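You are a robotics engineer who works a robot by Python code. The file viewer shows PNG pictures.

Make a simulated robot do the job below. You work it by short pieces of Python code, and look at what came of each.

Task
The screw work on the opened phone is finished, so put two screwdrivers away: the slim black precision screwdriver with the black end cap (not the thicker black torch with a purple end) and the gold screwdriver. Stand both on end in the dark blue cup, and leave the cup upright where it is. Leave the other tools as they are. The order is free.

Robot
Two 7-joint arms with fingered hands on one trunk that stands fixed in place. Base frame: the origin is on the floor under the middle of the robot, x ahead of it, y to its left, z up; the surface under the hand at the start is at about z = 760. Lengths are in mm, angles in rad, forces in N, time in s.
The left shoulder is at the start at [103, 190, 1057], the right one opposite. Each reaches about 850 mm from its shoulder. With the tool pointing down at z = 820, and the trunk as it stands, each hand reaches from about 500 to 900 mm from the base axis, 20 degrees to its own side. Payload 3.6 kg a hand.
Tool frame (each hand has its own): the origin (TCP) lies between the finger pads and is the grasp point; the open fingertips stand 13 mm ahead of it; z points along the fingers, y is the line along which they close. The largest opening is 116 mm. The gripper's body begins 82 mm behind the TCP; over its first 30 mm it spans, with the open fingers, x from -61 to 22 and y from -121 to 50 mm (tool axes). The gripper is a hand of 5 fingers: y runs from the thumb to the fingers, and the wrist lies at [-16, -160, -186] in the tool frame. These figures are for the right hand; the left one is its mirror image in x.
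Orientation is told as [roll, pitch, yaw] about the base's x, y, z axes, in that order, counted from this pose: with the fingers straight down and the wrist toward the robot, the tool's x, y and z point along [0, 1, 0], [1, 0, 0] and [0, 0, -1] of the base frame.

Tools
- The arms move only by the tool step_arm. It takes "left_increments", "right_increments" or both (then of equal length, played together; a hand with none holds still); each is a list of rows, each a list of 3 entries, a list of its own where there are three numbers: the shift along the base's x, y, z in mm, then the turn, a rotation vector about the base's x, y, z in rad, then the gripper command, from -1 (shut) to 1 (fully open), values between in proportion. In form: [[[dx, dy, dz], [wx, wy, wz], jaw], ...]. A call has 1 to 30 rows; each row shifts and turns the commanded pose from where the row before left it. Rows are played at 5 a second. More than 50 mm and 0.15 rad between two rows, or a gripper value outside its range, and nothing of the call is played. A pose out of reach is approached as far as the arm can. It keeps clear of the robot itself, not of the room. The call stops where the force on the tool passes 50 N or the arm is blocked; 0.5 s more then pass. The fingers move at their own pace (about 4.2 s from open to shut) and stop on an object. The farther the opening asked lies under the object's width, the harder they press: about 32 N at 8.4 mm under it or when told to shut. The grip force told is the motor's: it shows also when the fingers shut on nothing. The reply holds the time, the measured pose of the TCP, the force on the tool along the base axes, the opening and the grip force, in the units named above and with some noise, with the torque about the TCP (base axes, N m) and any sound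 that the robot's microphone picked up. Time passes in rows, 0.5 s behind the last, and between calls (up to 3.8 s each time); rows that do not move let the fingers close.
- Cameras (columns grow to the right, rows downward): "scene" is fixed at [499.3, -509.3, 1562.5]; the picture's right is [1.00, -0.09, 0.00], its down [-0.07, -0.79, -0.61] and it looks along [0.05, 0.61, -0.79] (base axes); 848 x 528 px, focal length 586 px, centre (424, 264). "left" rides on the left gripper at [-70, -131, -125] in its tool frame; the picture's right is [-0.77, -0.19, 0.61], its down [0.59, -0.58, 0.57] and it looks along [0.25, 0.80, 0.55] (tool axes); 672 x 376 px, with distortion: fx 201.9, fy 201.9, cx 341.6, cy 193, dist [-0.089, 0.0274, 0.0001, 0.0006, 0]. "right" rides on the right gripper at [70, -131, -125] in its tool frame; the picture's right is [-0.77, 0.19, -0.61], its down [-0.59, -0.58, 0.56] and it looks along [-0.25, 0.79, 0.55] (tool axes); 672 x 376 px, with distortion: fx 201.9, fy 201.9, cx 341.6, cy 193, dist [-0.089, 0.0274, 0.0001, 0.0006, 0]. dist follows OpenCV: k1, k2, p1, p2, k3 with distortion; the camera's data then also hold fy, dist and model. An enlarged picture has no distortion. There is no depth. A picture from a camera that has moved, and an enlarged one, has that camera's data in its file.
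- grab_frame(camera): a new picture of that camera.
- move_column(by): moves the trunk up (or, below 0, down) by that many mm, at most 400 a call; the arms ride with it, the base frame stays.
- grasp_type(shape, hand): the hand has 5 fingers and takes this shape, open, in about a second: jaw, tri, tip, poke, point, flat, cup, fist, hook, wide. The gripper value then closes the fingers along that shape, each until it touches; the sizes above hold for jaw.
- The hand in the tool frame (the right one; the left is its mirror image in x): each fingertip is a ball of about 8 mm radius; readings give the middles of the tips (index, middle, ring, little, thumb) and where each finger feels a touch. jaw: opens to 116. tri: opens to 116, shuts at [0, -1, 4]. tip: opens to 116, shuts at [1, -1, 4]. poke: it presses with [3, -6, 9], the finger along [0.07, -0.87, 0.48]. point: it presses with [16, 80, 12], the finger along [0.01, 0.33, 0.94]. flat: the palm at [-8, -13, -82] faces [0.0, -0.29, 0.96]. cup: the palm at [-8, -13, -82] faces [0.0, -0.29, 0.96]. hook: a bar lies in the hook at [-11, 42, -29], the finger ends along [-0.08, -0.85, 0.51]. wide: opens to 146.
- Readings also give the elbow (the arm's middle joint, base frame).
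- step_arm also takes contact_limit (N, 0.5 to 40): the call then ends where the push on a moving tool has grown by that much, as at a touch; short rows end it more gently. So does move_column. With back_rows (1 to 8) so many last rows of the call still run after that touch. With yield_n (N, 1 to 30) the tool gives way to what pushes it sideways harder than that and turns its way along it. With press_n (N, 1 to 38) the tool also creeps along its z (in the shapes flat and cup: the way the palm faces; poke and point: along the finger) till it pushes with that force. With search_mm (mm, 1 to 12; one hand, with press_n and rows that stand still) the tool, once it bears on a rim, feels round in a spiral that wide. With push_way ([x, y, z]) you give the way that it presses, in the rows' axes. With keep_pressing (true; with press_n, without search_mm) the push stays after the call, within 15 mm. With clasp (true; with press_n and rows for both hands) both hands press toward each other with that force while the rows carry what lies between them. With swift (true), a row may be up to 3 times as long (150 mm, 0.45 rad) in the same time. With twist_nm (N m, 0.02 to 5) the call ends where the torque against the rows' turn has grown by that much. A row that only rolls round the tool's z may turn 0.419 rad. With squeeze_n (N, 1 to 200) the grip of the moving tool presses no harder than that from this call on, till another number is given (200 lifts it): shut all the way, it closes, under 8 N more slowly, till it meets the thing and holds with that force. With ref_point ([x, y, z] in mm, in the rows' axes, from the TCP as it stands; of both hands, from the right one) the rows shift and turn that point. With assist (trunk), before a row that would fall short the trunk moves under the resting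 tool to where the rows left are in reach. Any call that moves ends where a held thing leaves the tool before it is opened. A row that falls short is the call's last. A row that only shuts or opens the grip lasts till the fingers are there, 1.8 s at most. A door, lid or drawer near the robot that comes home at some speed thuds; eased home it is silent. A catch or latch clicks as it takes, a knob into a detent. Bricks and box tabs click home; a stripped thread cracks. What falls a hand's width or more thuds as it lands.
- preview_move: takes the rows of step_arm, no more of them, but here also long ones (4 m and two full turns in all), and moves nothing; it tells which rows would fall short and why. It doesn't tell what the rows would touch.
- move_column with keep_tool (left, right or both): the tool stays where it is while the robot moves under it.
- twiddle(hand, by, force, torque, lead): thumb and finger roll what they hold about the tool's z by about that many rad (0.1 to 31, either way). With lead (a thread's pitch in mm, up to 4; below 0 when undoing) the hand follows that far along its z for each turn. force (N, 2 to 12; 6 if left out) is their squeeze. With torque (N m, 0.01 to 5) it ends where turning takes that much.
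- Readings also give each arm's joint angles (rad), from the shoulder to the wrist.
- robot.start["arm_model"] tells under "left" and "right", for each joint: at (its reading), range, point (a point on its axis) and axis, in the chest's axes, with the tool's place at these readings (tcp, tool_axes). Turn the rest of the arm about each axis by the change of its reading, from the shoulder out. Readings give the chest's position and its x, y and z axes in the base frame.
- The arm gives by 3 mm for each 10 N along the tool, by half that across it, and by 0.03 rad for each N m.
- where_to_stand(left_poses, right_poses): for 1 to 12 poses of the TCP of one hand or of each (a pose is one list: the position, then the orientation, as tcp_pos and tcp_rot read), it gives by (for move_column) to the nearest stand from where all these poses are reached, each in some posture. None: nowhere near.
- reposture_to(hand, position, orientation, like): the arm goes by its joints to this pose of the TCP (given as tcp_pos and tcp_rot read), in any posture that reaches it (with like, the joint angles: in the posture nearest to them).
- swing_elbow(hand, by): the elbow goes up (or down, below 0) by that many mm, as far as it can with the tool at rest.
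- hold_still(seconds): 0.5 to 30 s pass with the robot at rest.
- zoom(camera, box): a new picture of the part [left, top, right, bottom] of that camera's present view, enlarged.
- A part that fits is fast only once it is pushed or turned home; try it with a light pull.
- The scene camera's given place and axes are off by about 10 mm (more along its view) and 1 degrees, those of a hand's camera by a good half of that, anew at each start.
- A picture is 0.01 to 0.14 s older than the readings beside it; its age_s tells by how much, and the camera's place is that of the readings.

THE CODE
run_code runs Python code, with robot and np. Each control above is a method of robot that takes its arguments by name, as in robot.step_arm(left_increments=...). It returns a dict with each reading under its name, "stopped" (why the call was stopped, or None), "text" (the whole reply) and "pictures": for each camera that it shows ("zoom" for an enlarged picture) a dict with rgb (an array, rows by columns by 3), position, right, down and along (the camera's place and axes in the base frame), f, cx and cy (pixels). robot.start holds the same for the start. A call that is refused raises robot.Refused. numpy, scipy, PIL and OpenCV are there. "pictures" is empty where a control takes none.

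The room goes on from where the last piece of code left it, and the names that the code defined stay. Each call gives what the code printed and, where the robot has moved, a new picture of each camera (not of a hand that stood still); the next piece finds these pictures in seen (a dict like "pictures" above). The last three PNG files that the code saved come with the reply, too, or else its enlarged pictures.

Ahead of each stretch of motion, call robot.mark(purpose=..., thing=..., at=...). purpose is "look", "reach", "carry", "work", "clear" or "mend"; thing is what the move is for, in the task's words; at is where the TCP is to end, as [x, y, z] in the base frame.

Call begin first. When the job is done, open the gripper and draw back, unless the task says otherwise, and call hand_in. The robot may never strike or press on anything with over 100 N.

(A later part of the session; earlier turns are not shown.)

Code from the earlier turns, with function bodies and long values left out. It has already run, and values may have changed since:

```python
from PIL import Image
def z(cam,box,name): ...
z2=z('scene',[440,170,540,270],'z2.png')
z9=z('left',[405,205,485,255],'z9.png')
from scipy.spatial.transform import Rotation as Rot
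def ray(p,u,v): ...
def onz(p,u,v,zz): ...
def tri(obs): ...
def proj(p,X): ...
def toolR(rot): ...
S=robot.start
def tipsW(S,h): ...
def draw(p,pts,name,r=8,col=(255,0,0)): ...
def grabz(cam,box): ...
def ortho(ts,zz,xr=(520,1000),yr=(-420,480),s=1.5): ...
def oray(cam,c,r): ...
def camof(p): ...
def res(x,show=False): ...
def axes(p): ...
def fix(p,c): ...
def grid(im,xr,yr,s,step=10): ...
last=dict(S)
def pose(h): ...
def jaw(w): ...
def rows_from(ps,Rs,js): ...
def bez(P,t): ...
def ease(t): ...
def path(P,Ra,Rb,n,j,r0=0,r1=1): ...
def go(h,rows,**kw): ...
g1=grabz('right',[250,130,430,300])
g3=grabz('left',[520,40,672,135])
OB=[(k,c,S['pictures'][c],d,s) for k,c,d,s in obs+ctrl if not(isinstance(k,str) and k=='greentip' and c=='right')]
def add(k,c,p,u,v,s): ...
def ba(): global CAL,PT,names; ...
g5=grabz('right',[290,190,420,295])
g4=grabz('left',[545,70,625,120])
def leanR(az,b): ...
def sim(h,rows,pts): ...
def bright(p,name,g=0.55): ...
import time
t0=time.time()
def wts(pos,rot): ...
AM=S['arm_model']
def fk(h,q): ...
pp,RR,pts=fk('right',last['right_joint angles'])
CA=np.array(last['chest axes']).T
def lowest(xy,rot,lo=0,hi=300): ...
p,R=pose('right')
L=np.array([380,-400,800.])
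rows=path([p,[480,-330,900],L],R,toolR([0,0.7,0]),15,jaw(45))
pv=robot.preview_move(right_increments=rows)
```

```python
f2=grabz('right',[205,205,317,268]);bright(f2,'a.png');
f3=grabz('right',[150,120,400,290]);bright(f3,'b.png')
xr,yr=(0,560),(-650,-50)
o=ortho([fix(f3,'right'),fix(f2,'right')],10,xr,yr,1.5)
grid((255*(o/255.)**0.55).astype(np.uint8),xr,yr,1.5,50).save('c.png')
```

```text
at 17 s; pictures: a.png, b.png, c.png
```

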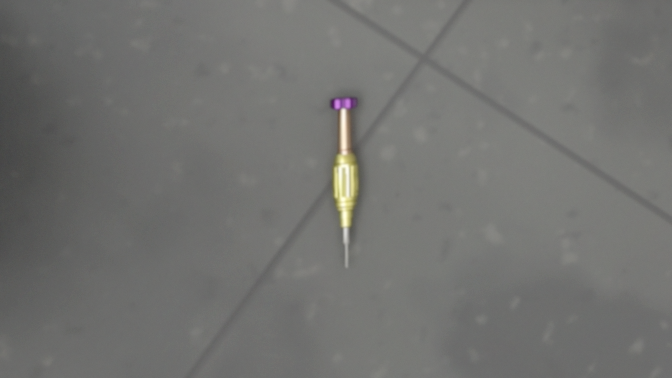

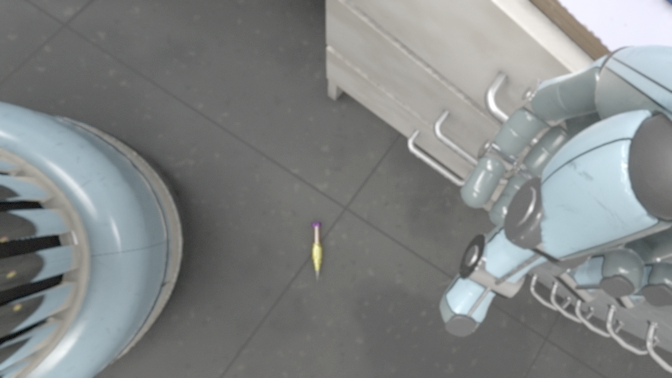

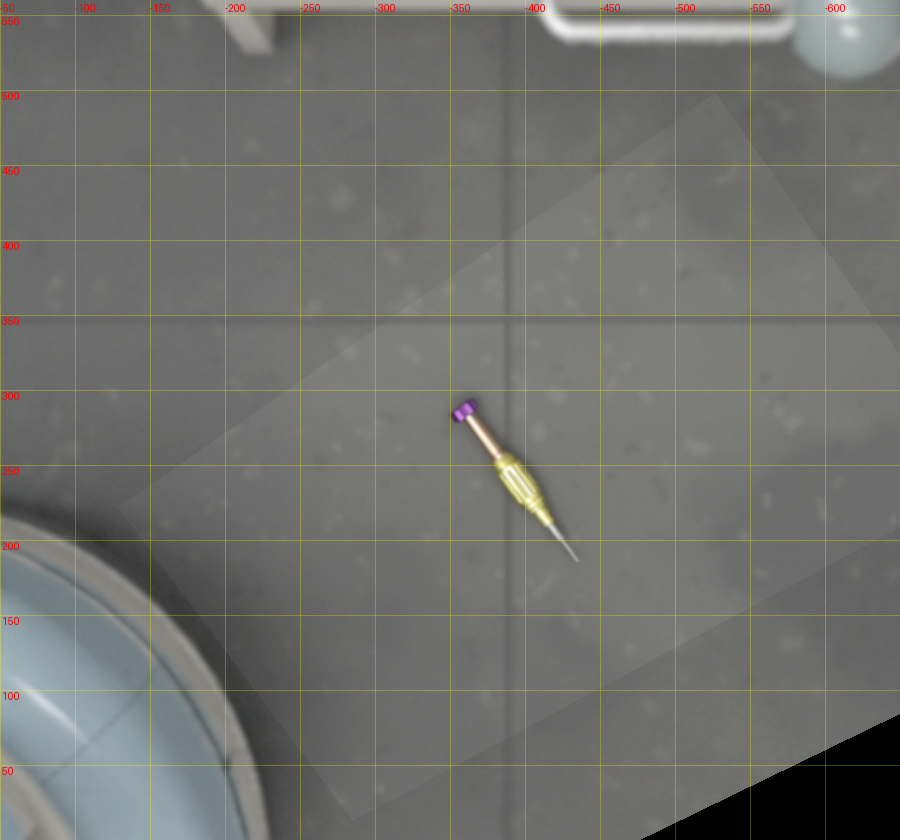

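```python
Pg=np.array([711.9,-186.2,775.0]);Rgg=toolR([0,0.001,-0.445])
def tt(o,P,R):
    X,e=tri(o);return np.round(R.T@(X-P),1),e
print('closed idx DIP',tt([(fix(g5,'right'),259,20),(fix(g4,'left'),137,190)],Pg,Rgg))
print('closed thumb IP',tt([(fix(g5,'right'),277,147),(fix(g4,'left'),291,226)],Pg,Rgg))
P1=np.array([708.6,-184.0,812.3])
print('36 idx DIP',tt([(fix(g1,'right'),336,127),(fix(g3,'left'),209,141)],P1,Rgg))
print('36 idx PIP',tt([(fix(g1,'right'),378,71),(fix(g3,'left'),193,83)],P1,Rgg))
print('36 thumb IP',tt([(fix(g1,'right'),331,224),(fix(g3,'left'),300,178)],P1,Rgg))
print('green tip',tri([(fix(z2,'scene'),428,275),(fix(z9,'left'),304,78)]))
print('green collar',tri([(fix(z2,'scene'),464,272),(fix(z9,'left'),275,57)]))
print('wire apex',tri([(fix(z2,'scene'),393,237),(fix(z9,'left'),247,171)]))
print('shaft/cone',tri([(fix(z2,'scene'),344,238),(fix(z9,'left'),287,196)]))
print('nose',tri([(fix(z2,'scene'),358,134),(fix(z9,'left'),118,261)]))
print(PT['bcap'],PT['btip'])
zs=grabz('scene',[440,175,528,245]);Image.fromarray(zs['rgb']).save('a.png')
zs2=grabz('right',[290,140,460,290]);Image.fromarray(zs2['rgb']).save('b.png')
```

```text
closed idx DIP (array([21.1, 26.8, -6. ]), [1.1, 1.1])
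closed thumb IP (array([ 2.4, -4.6,  0.3]), [0.5, 0.5])
36 idx DIP (array([17.1, 45. , -7. ]), [0.6, 0.6])
36 idx PIP (array([ 20.5,  53. , -40.1]), [0.3, 0.3])
36 thumb IP (array([ 4.7, -8.9, -3.5]), [0.2, 0.2])
green tip (array([653.16 , 167.775, 779.916]), [0.2, 0.2])
green collar (array([665.994, 170.006, 777.755]), [0.2, 0.2])
wire apex (array([645.779, 197.053, 767.028]), [0.7, 0.7])
shaft/cone (array([627.843, 192.25 , 773.728]), [0.4, 0.4])
nose (array([639.443, 243.126, 771.575]), [0.4, 0.4])
[617.755 150.265 774.645] [644.578 264.923 769.937]
at 17 s; pictures: a.png, b.png
```

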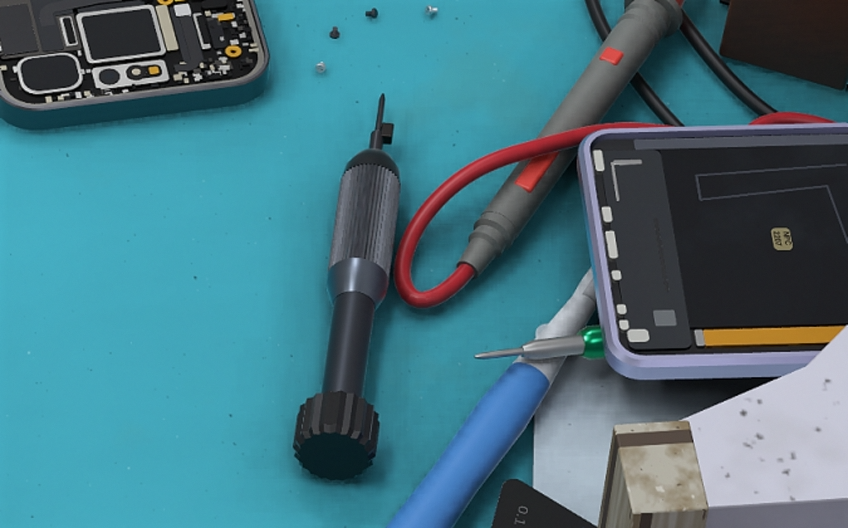

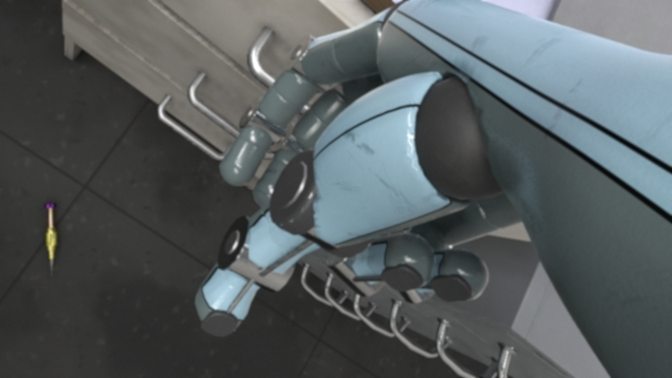

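```python
Rb=toolR([-0.03,0,-0.231])
B=np.array([623.8,175.4,776.0])-2.0*Rb[:,1]
robot.mark(purpose='reach',thing='slim black precision screwdriver',at=list(B))
r=robot.grasp_type(shape='tri',hand='left');last.update(r)
p,R=pose('left');Bh=B+[0,0,32]
r=go('left',path([p,Bh+[-15,10,140],Bh],R,Rb,18,jaw(22),0,0.85))
TB=tipsW(last,'left')
b1=grabz('left',[270,170,420,290]);draw(fix(b1,'left'),list(TB)+[PT['bcap'],PT['btip']],'a.png')
b2=grabz('scene',[420,160,540,250]);draw(fix(b2,'scene'),TB,'b.png')
```

```text
stopped: None t 22.1
left_tcp_pos: [621.8, 175.4, 807.9]
left_tcp_rot: [-0.031, 0.002, -0.23]
left_wrist_force: [-0.2, -0.4, 0.4]
left_torque: [0.0, 0.0, -0.01]
left_grip_width: 22.2
left_gripper_force: 0.0
left_shape: tri
left_fingertips: [[-8.9, 18.1, 4.2], [9.5, 18.7, 4.0], [25.2, -27.1, -51.1], [36.8, -28.6, -59.6], [0.0, -19.1, 5.6]]
left_joint angles: [0.735, 0.93, -0.356, 1.972, 0.712, -1.216, 0.576]
left_elbow: [261.3, 410.2, 901.0]
left joints allow a turn about the tool's z of: [1.571, -0.873]
chest position: [63.8, -0.5, 1055.6]
at 22 s; pictures: scene, left, a.png, b.png
```

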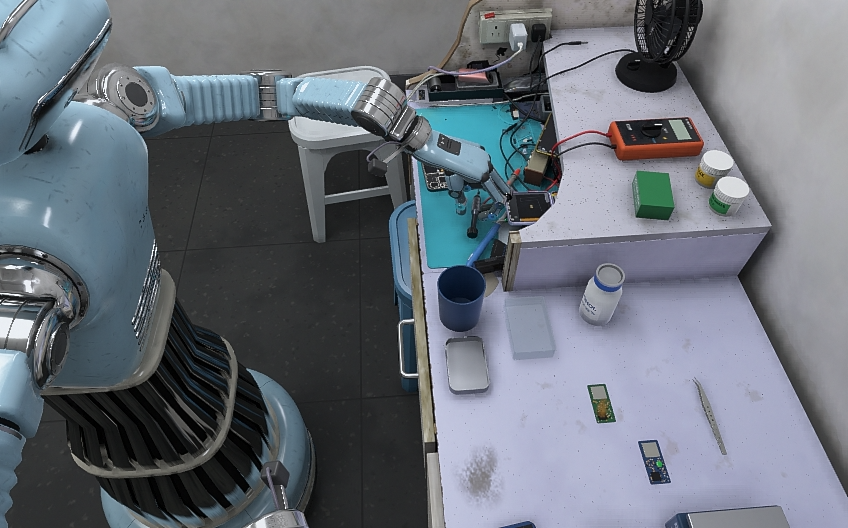

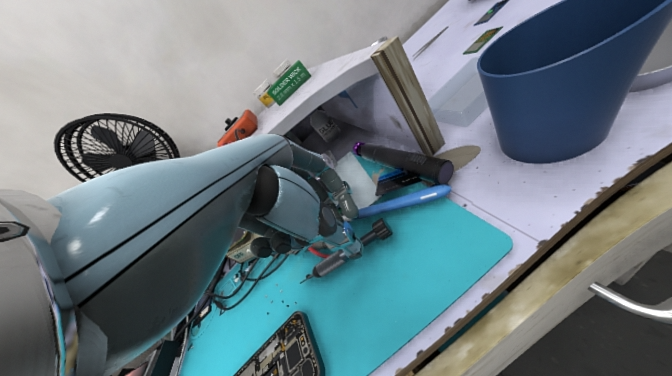

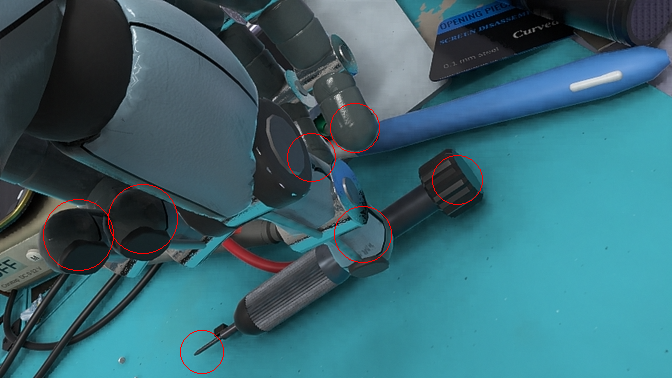

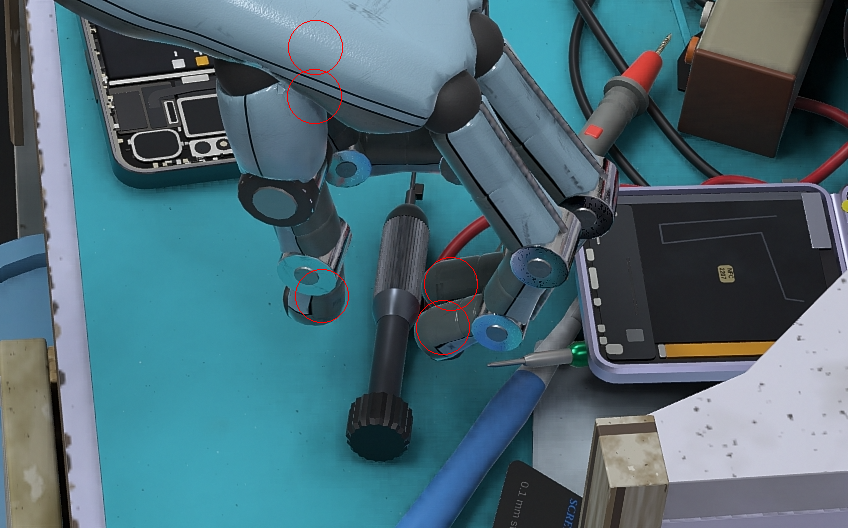

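```python
add('bcap','left',b1,452,183,0.003);add('btip','left',b1,195,354,0.003);add('pen','left',b1,596,81,0.003);add('s2','left',b1,122,359,0.003)
add(TB[0],'left',b1,355,127,0.004);add(TB[2],'left',b1,143,219,0.008);add(TB[3],'left',b1,76,234,0.008)
add(TB[0],'scene',b2,443,329,0.001);add(TB[1],'scene',b2,451,286,0.001)
ZT=(760,1.0);ba()
for k in ('bcap','btip','cup','mat','greentip','gcap','gneck'): print(k,PT[k])
P,R=pose('left')
print('DIP',tt([(fix(b1,'left'),344,54),(fix(b2,'scene'),497,332)],P,R))
print('thumb IP',tt([(fix(b1,'left'),349,185),(fix(b2,'scene'),306,275)],P,R))
print('thumb MCP',tt([(fix(b1,'left'),283,140),(fix(b2,'scene'),274,202)],P,R))
for k in ('bcap','btip','greentip'): print(k,R.T@(PT[k]-B))
b3=grabz('scene',[445,175,525,225]);draw(fix(b3,'scene'),TB,'b.png')
```

```text
pen left 2.693478860138805
mat left 2.099629062572874
mat right 2.6008438852077767
s2 scene 6.140267658986844
s2 left 11.02518812866709
btip left 2.2567533738332823
bcap left 2.8453612012905527
[ 734.979 -186.055  807.275] left 2.1900325925906827
bcap left 3.399577797032811
btip left 2.806579337671469
pen left 4.076769697945804
s2 left 22.41968517988485
[637.358 162.487 803.942] left 3.110796990512932
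[601.615 207.622 858.248] left 3.140757430622808
[602.874 219.506 866.388] left 2.683729786347175
478.85901924770394 [[-11.006 -10.1     2.627   0.002   0.005   0.016]
 [  0.528   2.22   -7.708   0.011  -0.011   0.006]
 [  5.157  -2.385  -4.122  -0.008  -0.007  -0.006]] table 764.7737191619711 0.6769478196786449
bcap [618.779 151.023 774.361]
btip [645.292 264.281 771.458]
cup [578.992 -10.276 847.159]
mat [534.888  85.041 765.732]
greentip [653.881 167.268 783.092]
gcap [ 721.282 -164.225  773.731]
gneck [ 705.403 -197.948  772.962]
DIP (array([-19.7,  34.3,  -8.3]), [1.3, 1.3])
thumb IP (array([-11.7, -23.2, -14.8]), [1.2, 1.2])
thumb MCP (array([-15.5, -33.4, -46.3]), [1.3, 1.3])
bcap [-24.82    2.672   2.404]
btip [91.534  2.672  1.701]
greentip [-1.283 33.128 -7.122]
at 22 s; pictures: b.png
```

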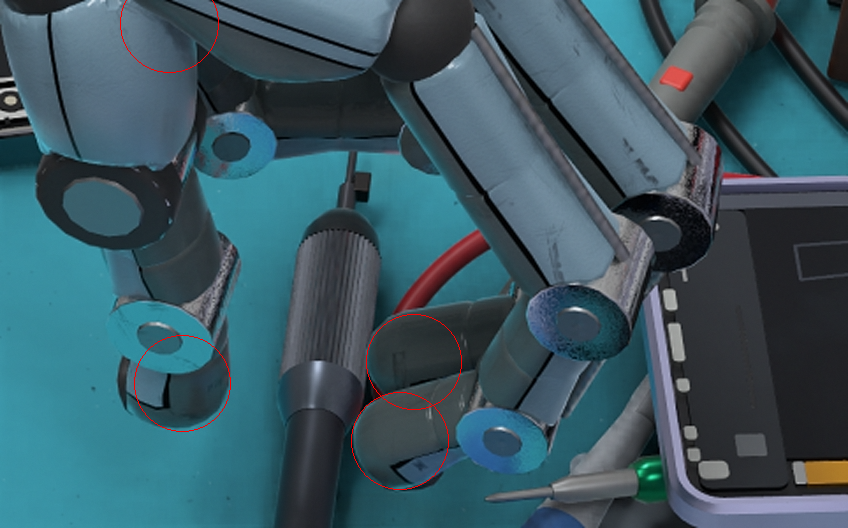

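```python
OB=[o for o in OB if not(isinstance(o[0],str) and o[0]=='s2' and o[2] is b1)]
ba()
for k in ('bcap','btip','cup','mat','greentip','gcap','gneck'): print(k,PT[k])
print('DIP',tt([(fix(b1,'left'),344,54),(fix(b2,'scene'),497,332)],P,R))
print('thumb IP',tt([(fix(b1,'left'),349,185),(fix(b2,'scene'),306,275)],P,R))
for k in ('bcap','btip','greentip'): print(k,R.T@(PT[k]-B))
print('gold axis in tool at grasp',Rgg.T@(PT['gcap']-Pg),Rgg.T@(PT['gneck']-Pg))
```

```text
32.92594795732428 [[-10.377  -9.009   6.255  -0.002   0.008   0.015]
 [  1.578   0.977  -2.32    0.014   0.002   0.01 ]
 [  4.656  -2.607  -4.174  -0.007  -0.004  -0.007]] table 761.2102929114963 0.6997829831801895
bcap [617.865 151.12  774.976]
btip [644.223 265.428 771.707]
cup [577.596 -10.95  847.419]
mat [533.098  84.747 764.831]
greentip [653.127 167.968 780.479]
gcap [ 720.594 -164.632  771.893]
gneck [ 704.324 -198.384  771.209]
DIP (array([-20.9,  34.1, -10.2]), [0.3, 0.3])
thumb IP (array([-12.9, -23.3, -17. ]), [0.5, 0.5])
bcap [-24.952   1.758   1.795]
btip [92.4    1.37   1.427]
greentip [-0.693 32.24  -4.525]
gold axis in tool at grasp [23.21  -1.434  3.108] [-14.259  -1.589   3.792]
at 22 s; pictures: none, as the robot has not moved
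```

```python
Rb=toolR([-0.028,-0.03,-0.227])
ax=(PT['btip']-PT['bcap']);ax/=np.linalg.norm(ax)
B=PT['bcap']+25.6*ax-2.8*Rb[:,1];B[2]=777.8
print(B)
p,R=pose('left')
robot.mark(purpose='reach',thing='slim black precision screwdriver',at=list(B))
r=go('left',path([p,B+[0,0,18],B],R,Rb,8,jaw(19)),contact_limit=2.5)
TB=tipsW(last,'left')
b4=grabz('left',[265,185,400,280]);draw(fix(b4,'left'),TB,'a.png')
b5=grabz('scene',[445,180,525,245]);draw(fix(b5,'scene'),TB,'b.png')
```

```text
[620.888 176.686 777.8  ]
stopped: None t 24.1
left_tcp_pos: [620.8, 177.0, 778.1]
left_tcp_rot: [-0.025, -0.03, -0.23]
left_wrist_force: [-0.5, 0.1, 1.2]
left_torque: [-0.02, 0.04, 0.0]
left_grip_width: 16.0
left_gripper_force: 0.0
left_shape: tri
left_fingertips: [[-10.1, 16.7, 5.4], [8.7, 17.1, 4.7], [24.4, -26.9, -51.2], [36.8, -28.6, -59.6], [0.3, -17.9, 4.1]]
left_touch: [-, -, -, -, [-3.5, -22.2, 14.0]]
left_joint angles: [0.654, 0.906, -0.37, 1.969, 0.628, -1.126, 0.574]
left_elbow: [247.2, 407.4, 885.1]
left joints allow a turn about the tool's z of: [1.571, -1.047]
chest position: [63.9, -0.6, 1055.6]
at 24 s; pictures: scene, left, a.png, b.png
```

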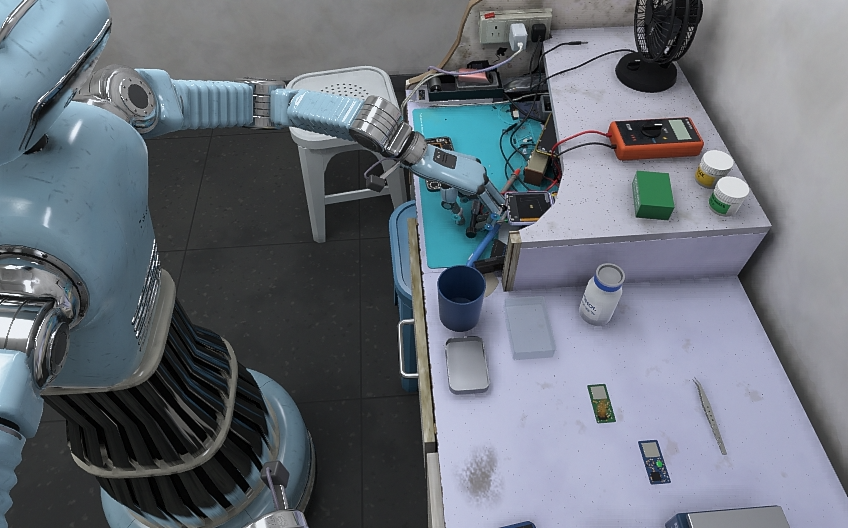

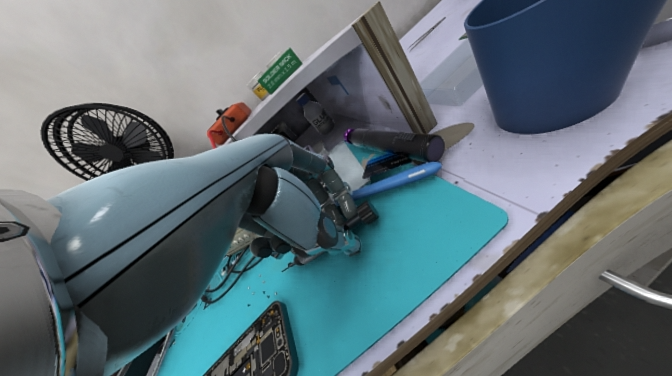

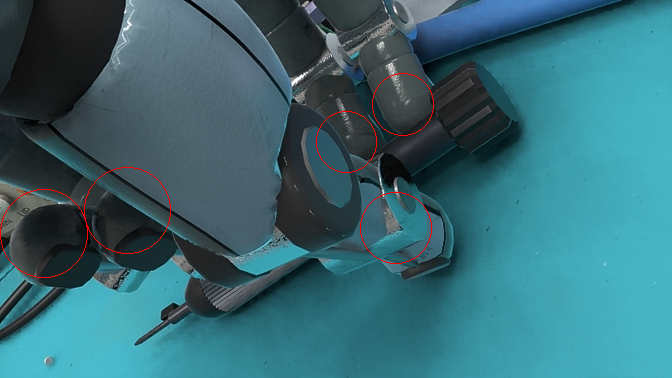

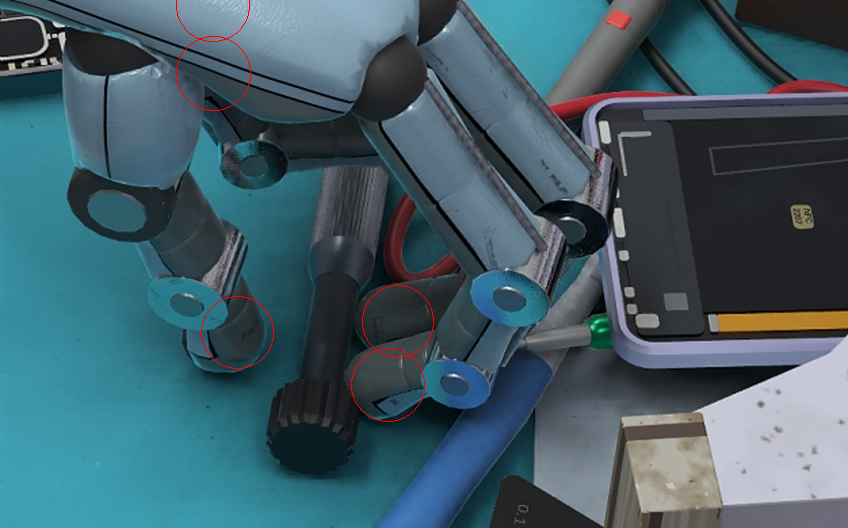

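```python
robot.mark(purpose='reach',thing='slim black precision screwdriver',at=list(pose('left')[0]))
r=go('left',[[[0,0,0],[0,0,0],-1]]*2,squeeze_n=7)
BOX=[265,185,400,280]
c0=grabz('left',BOX);draw(fix(c0,'left'),tipsW(last,'left'),'a.png')
if last['left_gripper_force']>4 and last['left_grip_width']>5:
    robot.mark(purpose='carry',thing='slim black precision screwdriver',at=list(pose('left')[0]+[0,0,10]))
    r=go('left',[[[0,0,3],[0,0,0],-1],[[0,0,4],[0,0,0],-1],[[0,0,3],[0,0,0],-1]])
    c1=grabz('left',BOX);draw(fix(c1,'left'),tipsW(last,'left'),'b.png')
c2=grabz('scene',[445,180,525,245]);draw(fix(c2,'scene'),tipsW(last,'left'),'c.png')
```

```text
stopped: None t 25.8
left_tcp_pos: [620.8, 177.4, 777.8]
left_tcp_rot: [-0.025, -0.028, -0.23]
left_wrist_force: [-0.1, -0.1, -0.2]
left_mean force: [-0.22, -0.22, 0.64]
left_torque: [0.0, -0.02, 0.03]
left_grip_width: 10.2
left_gripper_force: 6.9
left_shape: tri
left_fingertips: [[-8.7, 12.3, 4.1], [8.6, 13.1, 3.8], [24.9, -27.7, -59.1], [36.8, -28.8, -66.9], [0.1, -10.1, 3.1]]
left_touch: [[-8.9, 6.0, 3.7], [9.2, 7.0, 4.4], -, -, [-0.8, -3.5, 3.3]]
left_joint angles: [0.654, 0.906, -0.37, 1.969, 0.628, -1.126, 0.574]
left_elbow: [243.4, 413.2, 881.1]
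left joints allow a turn about the tool's z of: [1.571, -1.047]
chest position: [63.8, -0.5, 1055.6]
stopped: None t 26.9
left_tcp_pos: [621.0, 177.7, 786.9]
left_tcp_rot: [-0.025, -0.028, -0.23]
left_wrist_force: [-0.1, 0.3, -1.1]
left_torque: [-0.02, 0.01, -0.03]
left_grip_width: 10.0
left_gripper_force: 7.2
left_shape: tri
left_fingertips: [[-8.7, 12.3, 4.1], [8.6, 13.1, 3.8], [26.5, -24.6, -65.0], [37.9, -26.9, -72.1], [0.1, -10.1, 3.1]]
left_touch: [[-9.1, 6.0, 3.8], [8.8, 7.0, 7.4], -, -, [0.4, -3.3, 4.1]]
left_joint angles: [0.668, 0.918, -0.36, 1.977, 0.649, -1.145, 0.576]
left_elbow: [247.8, 411.9, 887.6]
left joints allow a turn about the tool's z of: [1.571, -1.047]
chest position: [63.9, -0.5, 1055.5]
at 27 s; pictures: scene, left, a.png, b.png, c.png
```

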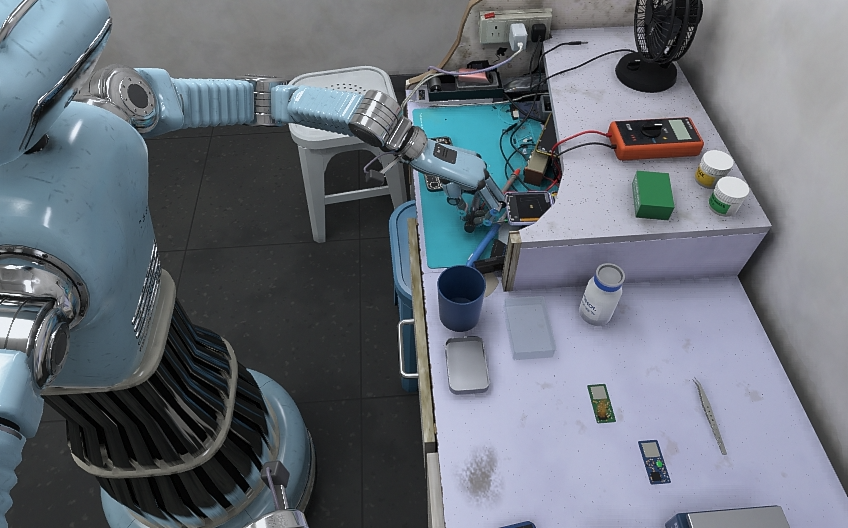

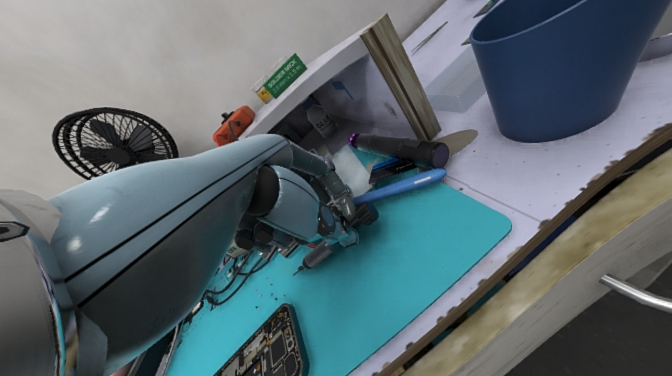

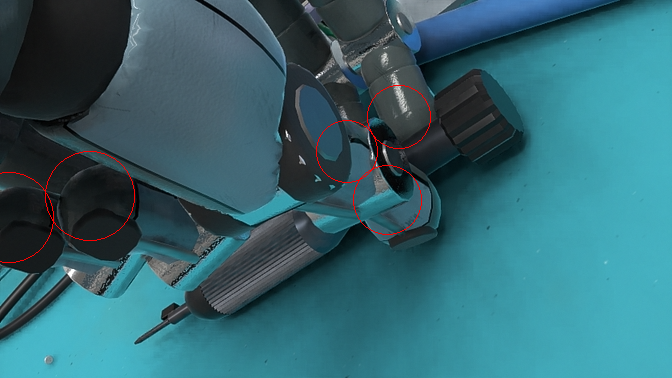

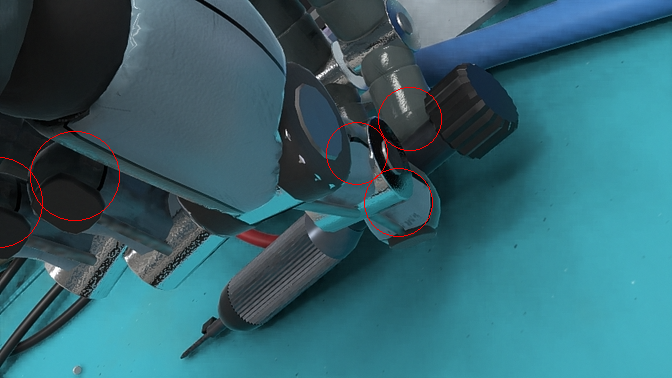

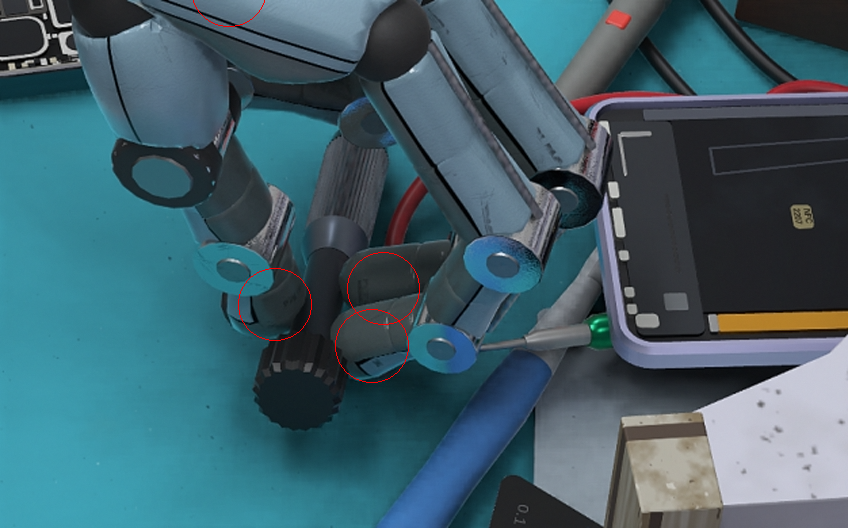

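```python
c3=grabz('left',BOX)
r=robot.hold_still(seconds=2);last.update(r)
print('\n'.join(l for l in r['text'].split('\n') if not l.startswith('right')))
c4=grabz('left',BOX)
def stack(ps,name,crop=(slice(30,378),slice(120,560))): Image.fromarray(np.hstack([p['rgb'][crop] for p in ps])).save(name)
stack([c1,c3,c4],'a.png')
Image.fromarray(np.clip(np.abs(c4['rgb'].astype(int)-c1['rgb'])*4,0,255).astype(np.uint8)).save('b.png')
```

```text
time_s: 28.9
left_tcp_pos: [621.0, 177.8, 786.6]
left_tcp_rot: [-0.025, -0.028, -0.23]
left_wrist_force: [-0.3, 0.9, -0.4]
left_mean force: [0.06, -0.06, -0.44]
left_torque: [-0.01, -0.01, -0.04]
left_grip_width: 10.0
left_gripper_force: 6.9
left_shape: tri
left_fingertips: [[-8.7, 12.3, 4.1], [8.6, 13.1, 3.8], [26.5, -24.6, -65.0], [37.9, -26.9, -72.1], [0.1, -10.1, 3.1]]
left_touch: [[-9.3, 5.9, 4.3], [9.2, 7.0, 7.0], -, -, [-1.1, -2.7, 4.4]]
left_joint angles: [0.668, 0.918, -0.36, 1.977, 0.649, -1.145, 0.574]
left_elbow: [247.8, 411.9, 887.6]
trunk travel left (down, up): [-248.0, 514.0]
chest position: [63.9, -0.5, 1055.5]
chest axes: [[0.9764, 0.0, -0.2162], [0.0, 1.0, 0.0001], [0.2162, -0.0001, 0.9764]]
at 29 s; pictures: scene, a.png, b.png
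```

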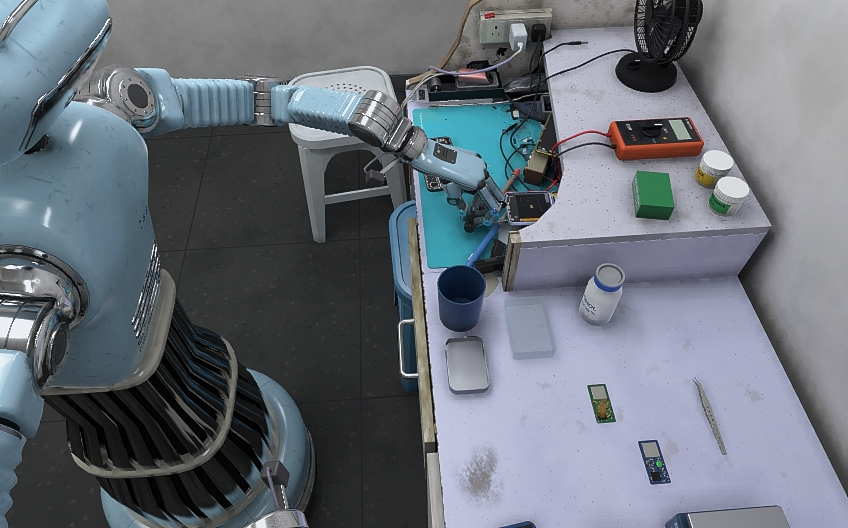

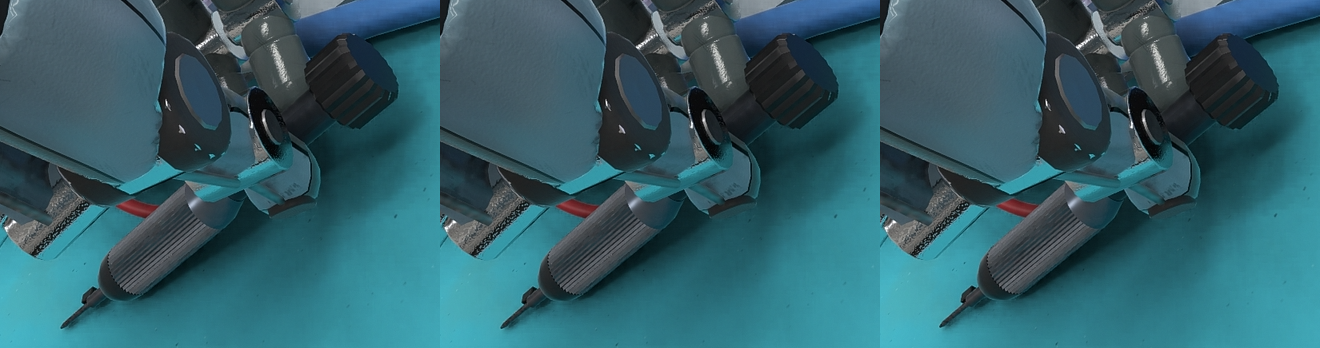

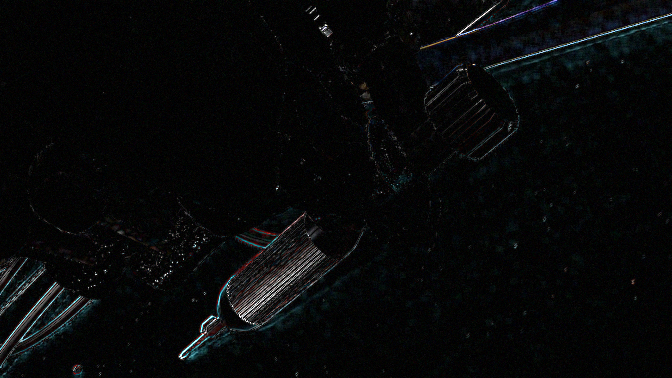

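```python
def intool(p,cam,u,v,P,R,c,L):
    o,d=ray(fix(p,cam),u,v);o=R.T@(o-P);d=R.T@d;oc=o-np.array(c,float)
    b=oc@d;t=-b+np.sqrt(b*b-oc@oc+L*L);return o+t*d
P0=np.array([620.8,177.4,777.8]);P,R=pose('left')
t0_=R.T@(PT['btip']-P0);print(t0_,proj(fix(c0,'left'),PT['btip']))
for dz in (0,8,12,16,20):
    a=dz/100.;q=np.array([-9,1.3,4])+Rot.from_rotvec([0,-a,0]).apply(t0_-[-9,1.3,4])
    print(dz,q,proj(fix(c4,'left'),P+R@q),P+R@q)
m1=grabz('scene',[390,20,580,140]);Image.fromarray(m1['rgb']).save('a.png')
m2=grabz('left',[150,230,400,372]);Image.fromarray(m2['rgb']).save('b.png')
m3=grabz('left',[285,245,341,277]);Image.fromarray(m3['rgb']).save('c.png')
```

```text
[91.175  2.566  3.89 ] [128.587 341.897]
0 [91.175  2.566  3.89 ] [138.59  343.329] [644.423 265.828 780.507]
8 [90.864  2.566 11.896] [161.512 352.282] [644.524 265.279 772.514]
12 [90.468  2.566 15.883] [173.18  356.209] [644.52  264.771 768.54 ]
16 [89.913  2.566 19.851] [184.967 359.777] [644.479 264.109 764.588]
20 [89.2    2.566 23.794] [196.86  362.994] [644.401 263.294 760.666]
at 29 s; pictures: a.png, b.png, c.png
```

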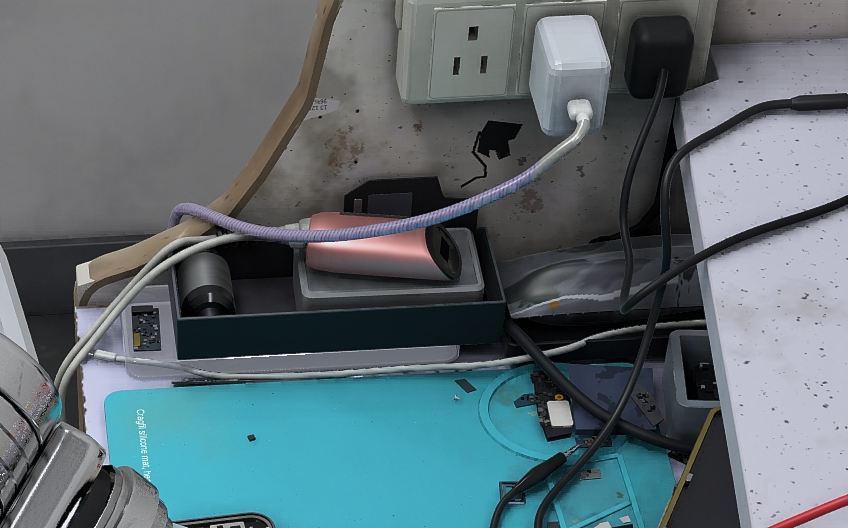

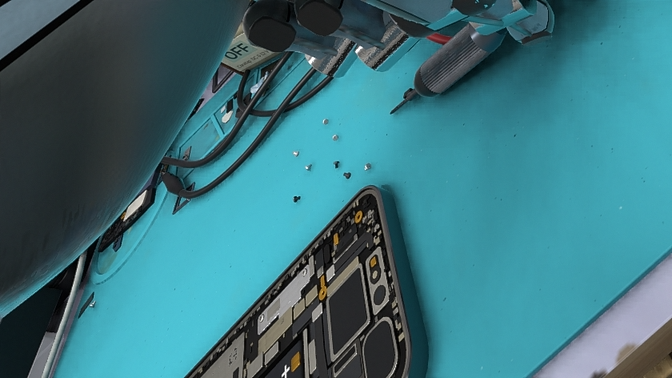

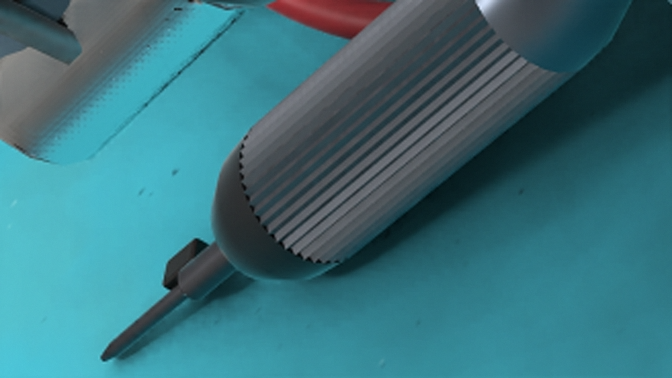

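```python
P,R=pose('left');qt=np.array([90.0,2.5,19.5]);qg=np.array([0,1.5,5.0]);tipW=P+R@qt
u=R@(qg-qt);u/=np.linalg.norm(u);e0=np.arcsin(u[2]);axr=np.cross(u,[0,0,1]);axr/=np.linalg.norm(axr);print(tipW,np.degrees(e0),axr)
ps=[P];Rs=[R];n=18
for i in range(1,n+1):
    s=ease(i/n);e=e0+(np.pi/2-e0)*s;yw=0.45*ease(np.clip((s-0.25)/0.75,0,1))
    Ri=Rot.from_rotvec([0,0,yw]).as_matrix()@Rot.from_rotvec(axr*(e-e0)).as_matrix()@R
    hh=0.5*s+{n-1:1,n:3.5}.get(i,0)
    ps.append(tipW-Ri@qt+[0,0,hh]);Rs.append(Ri)
for dz in (5,5,4): ps.append(ps[-1]+[0,0,dz]);Rs.append(Rs[-1])
rows=rows_from(ps,Rs,[-1]*len(ps));Rv=Rs[-1]
sim('left',rows,[qt,[55,15,-40],[19,60,-35],[16,-160,-186]])
pv=robot.preview_move(left_increments=rows+[[list(np.array([578,-11,965])-ps[-1]),[0,0,0],-1],[[0,0,-95],[0,0,0],-1]]);print(pv['text'])
if pv['text'].startswith('every row'):
    robot.mark(purpose='carry',thing='slim black precision screwdriver',at=list(ps[-1]))
    r=go('left',rows)
    c5=grabz('left',BOX);stack([c4,c5],'a.png')
    c6=grabz('scene',[420,130,550,215]);draw(fix(c6,'scene'),tipsW(last,'left'),'b.png')
```

```text
[644.426 264.219 764.935] 10.561994066775137 [-0.97   0.244  0.   ]
0 [621. 179. 791.] [644. 264. 765.] [648. 232. 827.] [684. 186. 826.] [467. 244. 971.] 4 0.045
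1 [622. 180. 796.] [644. 264. 765.] [649. 235. 829.] [684. 190. 829.] [470. 256. 974.] 5 0.056
2 [622. 182. 801.] [644. 264. 765.] [650. 239. 830.] [686. 194. 833.] [473. 269. 977.] 6 0.066
3 [623. 185. 807.] [644. 264. 765.] [651. 244. 832.] [687. 199. 838.] [477. 285. 979.] 7 0.075
4 [624. 189. 814.] [644. 264. 765.] [652. 250. 833.] [688. 205. 842.] [482. 302. 980.] 8 0.082
5 [626. 193. 821.] [644. 264. 765.] [654. 255. 834.] [691. 212. 846.] [485. 317. 979.] 8 0.089
6 [629. 198. 827.] [644. 264. 765.] [656. 262. 834.] [694. 221. 849.] [488. 331. 977.] 9 0.097
7 [633. 203. 833.] [644. 264. 765.] [657. 269. 834.] [697. 231. 852.] [488. 345. 973.] 9 0.103
8 [637. 210. 839.] [644. 264. 765.] [657. 276. 833.] [699. 242. 854.] [487. 357. 967.] 9 0.107
9 [640. 217. 844.] [644. 264. 765.] [657. 283. 832.] [701. 253. 855.] [484. 368. 959.] 9 0.108
10 [642. 224. 848.] [644. 264. 765.] [656. 290. 829.] [701. 265. 855.] [479. 378. 949.] 9 0.107
11 [644. 232. 852.] [644. 264. 765.] [655. 296. 827.] [701. 276. 855.] [473. 386. 938.] 9 0.104
12 [645. 240. 854.] [644. 264. 765.] [653. 302. 824.] [700. 286. 853.] [466. 392. 926.] 8 0.098
13 [645. 247. 856.] [644. 264. 765.] [651. 307. 821.] [698. 295. 852.] [460. 398. 914.] 8 0.09
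14 [644. 254. 857.] [644. 264. 765.] [649. 311. 818.] [696. 303. 850.] [454. 403. 902.] 7 0.081
15 [644. 260. 857.] [644. 264. 765.] [647. 314. 814.] [694. 310. 848.] [449. 407. 891.] 6 0.07
16 [643. 265. 859.] [644. 264. 766.] [646. 317. 813.] [693. 315. 846.] [446. 410. 882.] 5 0.059
17 [642. 269. 861.] [644. 264. 769.] [645. 319. 813.] [691. 319. 847.] [443. 413. 876.] 5 0.046
18 [642. 269. 866.] [644. 264. 774.] [645. 319. 818.] [691. 319. 852.] [443. 413. 881.] 5 0.0
19 [642. 269. 871.] [644. 264. 779.] [645. 319. 823.] [691. 319. 857.] [443. 413. 886.] 5 0.0
20 [642. 269. 875.] [644. 264. 783.] [645. 319. 827.] [691. 319. 861.] [443. 413. 890.] 4 0.0
every row is in reach
left fingertips at the last pose, as now bent (base frame): [[591.0, -14.0, 879.0], [591.0, -11.0, 861.0], [537.0, 49.0, 856.0], [533.0, 57.0, 845.0], [569.0, -17.0, 871.0]]
stopped: None t 33.6
left_tcp_pos: [641.5, 267.9, 875.7]
left_tcp_rot: [-1.414, 0.013, 0.241]
left_wrist_force: [-0.7, 0.8, 0.5]
left_torque: [0.0, 0.02, 0.01]
left_grip_width: 9.9
left_gripper_force: 6.8
left_shape: tri
left_fingertips: [[-8.6, 12.7, 5.2], [8.6, 13.1, 3.8], [26.5, -24.6, -65.0], [37.9, -26.9, -72.1], [-0.2, -9.1, 3.0]]
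left_touch: [[-9.4, 7.5, 4.9], [9.3, 6.9, 5.2], -, -, [-0.2, -3.5, 4.2]]
left_joint angles: [0.339, 0.674, 0.248, 1.686, 1.536, -0.688, 0.642]
left_elbow: [165.1, 383.6, 814.6]
left joints allow a turn about the tool's z of: [1.047, -1.92]
chest position: [63.9, -0.4, 1055.5]
at 34 s; pictures: scene, left, a.png, b.png
```

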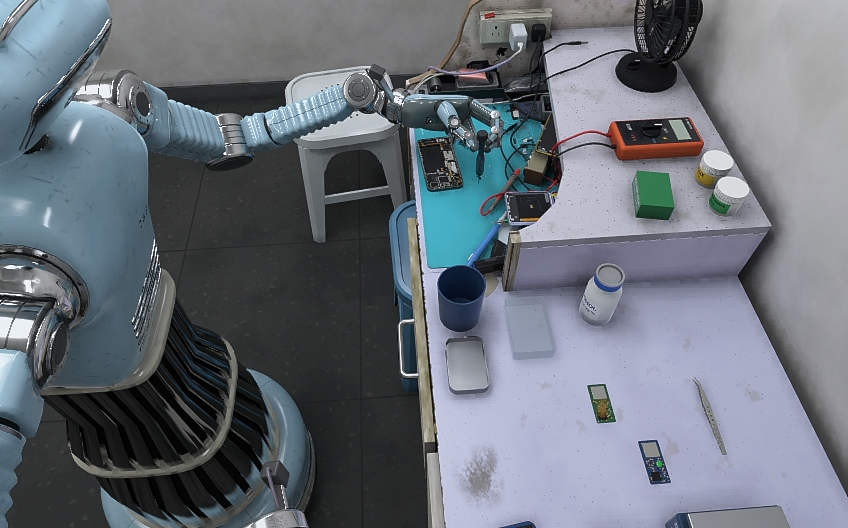

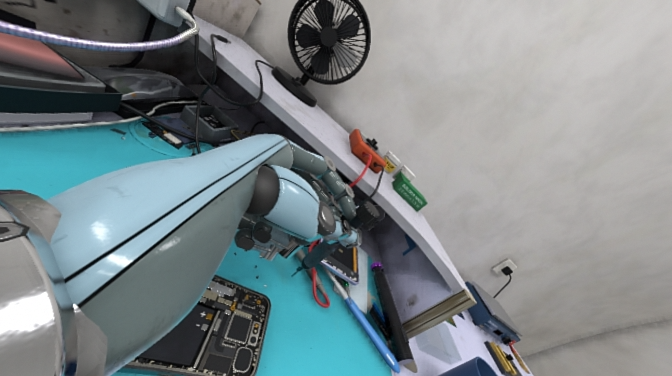

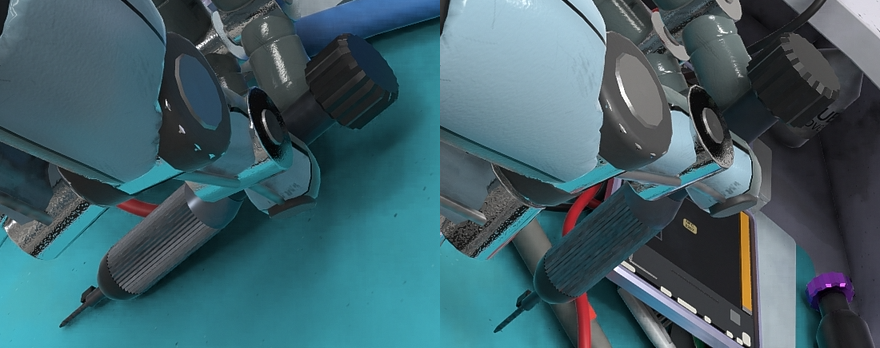

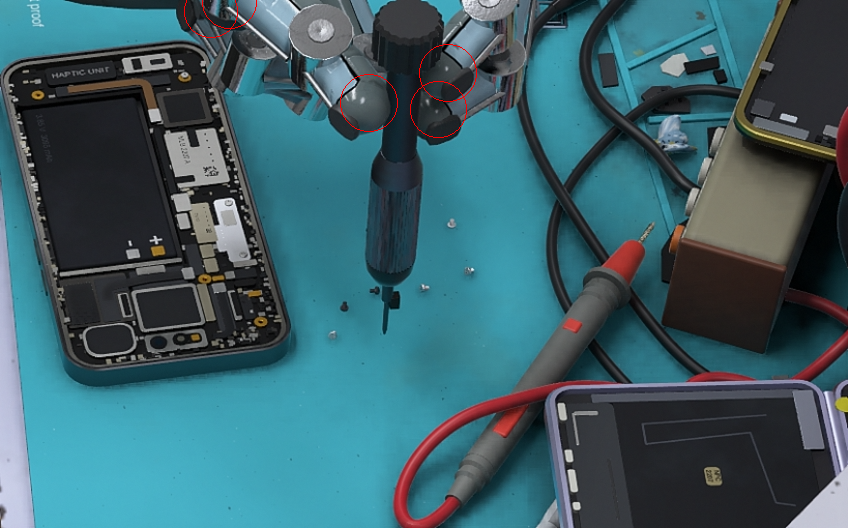

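```python
P,R=pose('left')
qt,e=tt([(fix(c5,'left'),174,361),(fix(c6,'scene'),385,335)],P,R);print(qt,e,P+R@qt)
CUP=np.array([577.6,-11.0]);az=0.5
yd=np.array([np.cos(az),np.sin(az),0]);pd_=np.array([-np.sin(az),np.cos(az),0])
Rc=leanR(az,np.radians(10))@toolR([-1.43,0.013,az])
H=np.r_[CUP,962]+7*yd+10*pd_
ps=[];Rs=[];w=Rot.from_matrix(Rc@R.T).as_rotvec()
from scipy.interpolate import CubicSpline
W=np.array([P,P+[-2,-8,28],[612,150,958],H+[8,45,8],H+[0,3,-6],H+[0,0,-35],H+[0,0,-67]])
def spl(W,n,sub=400):
    d=np.r_[0,np.cumsum(np.linalg.norm(np.diff(W,axis=0),axis=1)**0.6)];cs=CubicSpline(d/d[-1],W,bc_type='natural')
    return [cs(ease(i/n)) for i in range(n+1)]
n=26;ps=spl(W,n);Rs=[Rot.from_rotvec(w*ease(min(1,i/(0.7*n)))).as_matrix()@R for i in range(n+1)]
rows=rows_from(ps,Rs,[-1]*len(ps))
sim('left',rows,[qt,[55,15,-40],[19,60,-35]])
pv=robot.preview_move(left_increments=rows+[[[0,0,-25],[0,0,0],-1]]);print(pv['text'])
```

```text
[90.8  3.6 19.3] [1.1, 1.1] [644.991 263.728 782.961]
0 [641. 267. 881.] [644. 263. 788.] [643. 318. 833.] [690. 319. 867.] 5 0.01
1 [641. 267. 888.] [644. 262. 795.] [642. 317. 839.] [689. 318. 873.] 6 0.013
2 [641. 265. 895.] [643. 260. 802.] [641. 314. 846.] [688. 317. 879.] 8 0.015
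3 [640. 260. 903.] [641. 255. 810.] [639. 310. 854.] [686. 313. 887.] 9 0.017
4 [638. 253. 912.] [638. 247. 819.] [635. 302. 862.] [683. 306. 895.] 12 0.018
5 [635. 241. 921.] [634. 235. 828.] [631. 290. 871.] [679. 295. 903.] 15 0.02
6 [631. 225. 930.] [630. 218. 837.] [626. 274. 880.] [674. 279. 912.] 19 0.02
7 [626. 206. 939.] [624. 199. 846.] [620. 254. 889.] [668. 261. 920.] 22 0.021
8 [621. 184. 947.] [618. 176. 855.] [613. 232. 897.] [662. 240. 928.] 24 0.021
9 [615. 161. 955.] [611. 153. 862.] [606. 209. 905.] [655. 218. 934.] 25 0.022
10 [609. 139. 961.] [604. 130. 869.] [599. 186. 911.] [648. 196. 940.] 24 0.021
11 [604. 117. 966.] [598. 107. 873.] [592. 163. 915.] [641. 174. 944.] 23 0.021
12 [598.  96. 969.] [592.  86. 877.] [585. 142. 918.] [635. 154. 946.] 22 0.02
13 [594.  76. 970.] [587.  66. 878.] [580. 122. 920.] [629. 135. 947.] 20 0.019
14 [589.  57. 971.] [582.  46. 879.] [574. 103. 920.] [623. 116. 947.] 19 0.017
15 [586.  40. 969.] [577.  28. 878.] [569.  84. 919.] [619.  99. 945.] 18 0.015
16 [582.  23. 967.] [574.  12. 875.] [565.  68. 916.] [615.  83. 942.] 17 0.013
17 [580.  11. 962.] [571.  -1. 870.] [562.  55. 911.] [612.  71. 937.] 14 0.011
18 [579.   3. 955.] [570.  -9. 863.] [561.  48. 904.] [610.  63. 930.] 11 0.002
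19 [579.   1. 945.] [570. -11. 853.] [561.  45. 894.] [610.  60. 920.] 10 0.0
20 [579.   1. 934.] [570. -11. 843.] [561.  45. 884.] [610.  60. 910.] 11 0.0
21 [579.   1. 924.] [570. -11. 833.] [561.  45. 874.] [611.  61. 900.] 10 0.0
22 [579.   1. 915.] [570. -11. 824.] [561.  46. 865.] [611.  61. 891.] 9 0.0
23 [579.   1. 907.] [570. -11. 816.] [561.  46. 857.] [611.  61. 883.] 8 0.0
24 [579.   1. 901.] [570. -11. 809.] [561.  46. 850.] [611.  61. 876.] 7 0.0
25 [579.   1. 895.] [570. -11. 803.] [561.  45. 844.] [611.  61. 870.] 6 0.0
every row is in reach
left fingertips at the last pose, as now bent (base frame): [[595.0, 3.0, 876.0], [590.0, 4.0, 858.0], [522.0, 48.0, 858.0], [515.0, 54.0, 848.0], [573.0, -5.0, 871.0]]
at 34 s; pictures: scene
```

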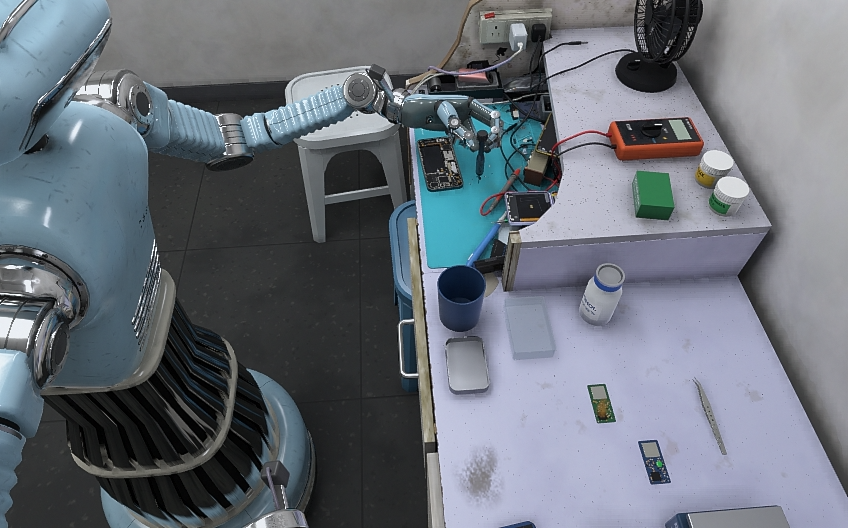

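```python
robot.mark(purpose='carry',thing='slim black precision screwdriver',at=[579,1,872])
r=go('left',rows)
d1=grabz('left',[235,185,400,310]);Image.fromarray(d1['rgb']).save('a.png')
d2=grabz('scene',[400,235,530,335]);draw(fix(d2,'scene'),tipsW(last,'left'),'b.png')
```

```text
stopped: None t 39.2
left_tcp_pos: [578.8, 2.1, 895.1]
left_tcp_rot: [-1.433, 0.187, 0.493]
left_wrist_force: [0.5, 0.2, -0.5]
left_torque: [0.0, -0.02, 0.02]
left_grip_width: 9.9
left_gripper_force: 7.2
left_shape: tri
left_fingertips: [[-8.6, 12.7, 5.2], [8.6, 13.1, 3.8], [26.5, -24.6, -65.0], [37.9, -26.9, -72.1], [-0.2, -9.1, 3.0]]
left_touch: [[-9.5, 6.9, 4.6], [9.4, 6.6, 6.2], -, -, [-1.4, -2.4, 3.7]]
left_joint angles: [0.421, 0.236, -0.398, 2.286, -0.171, -1.096, 2.007]
left_elbow: [184.2, 243.1, 755.1]
left joints allow a turn about the tool's z of: [5.76, -1.571]
chest position: [63.7, -0.7, 1056.2]
at 39 s; pictures: scene, left, a.png, b.png
```

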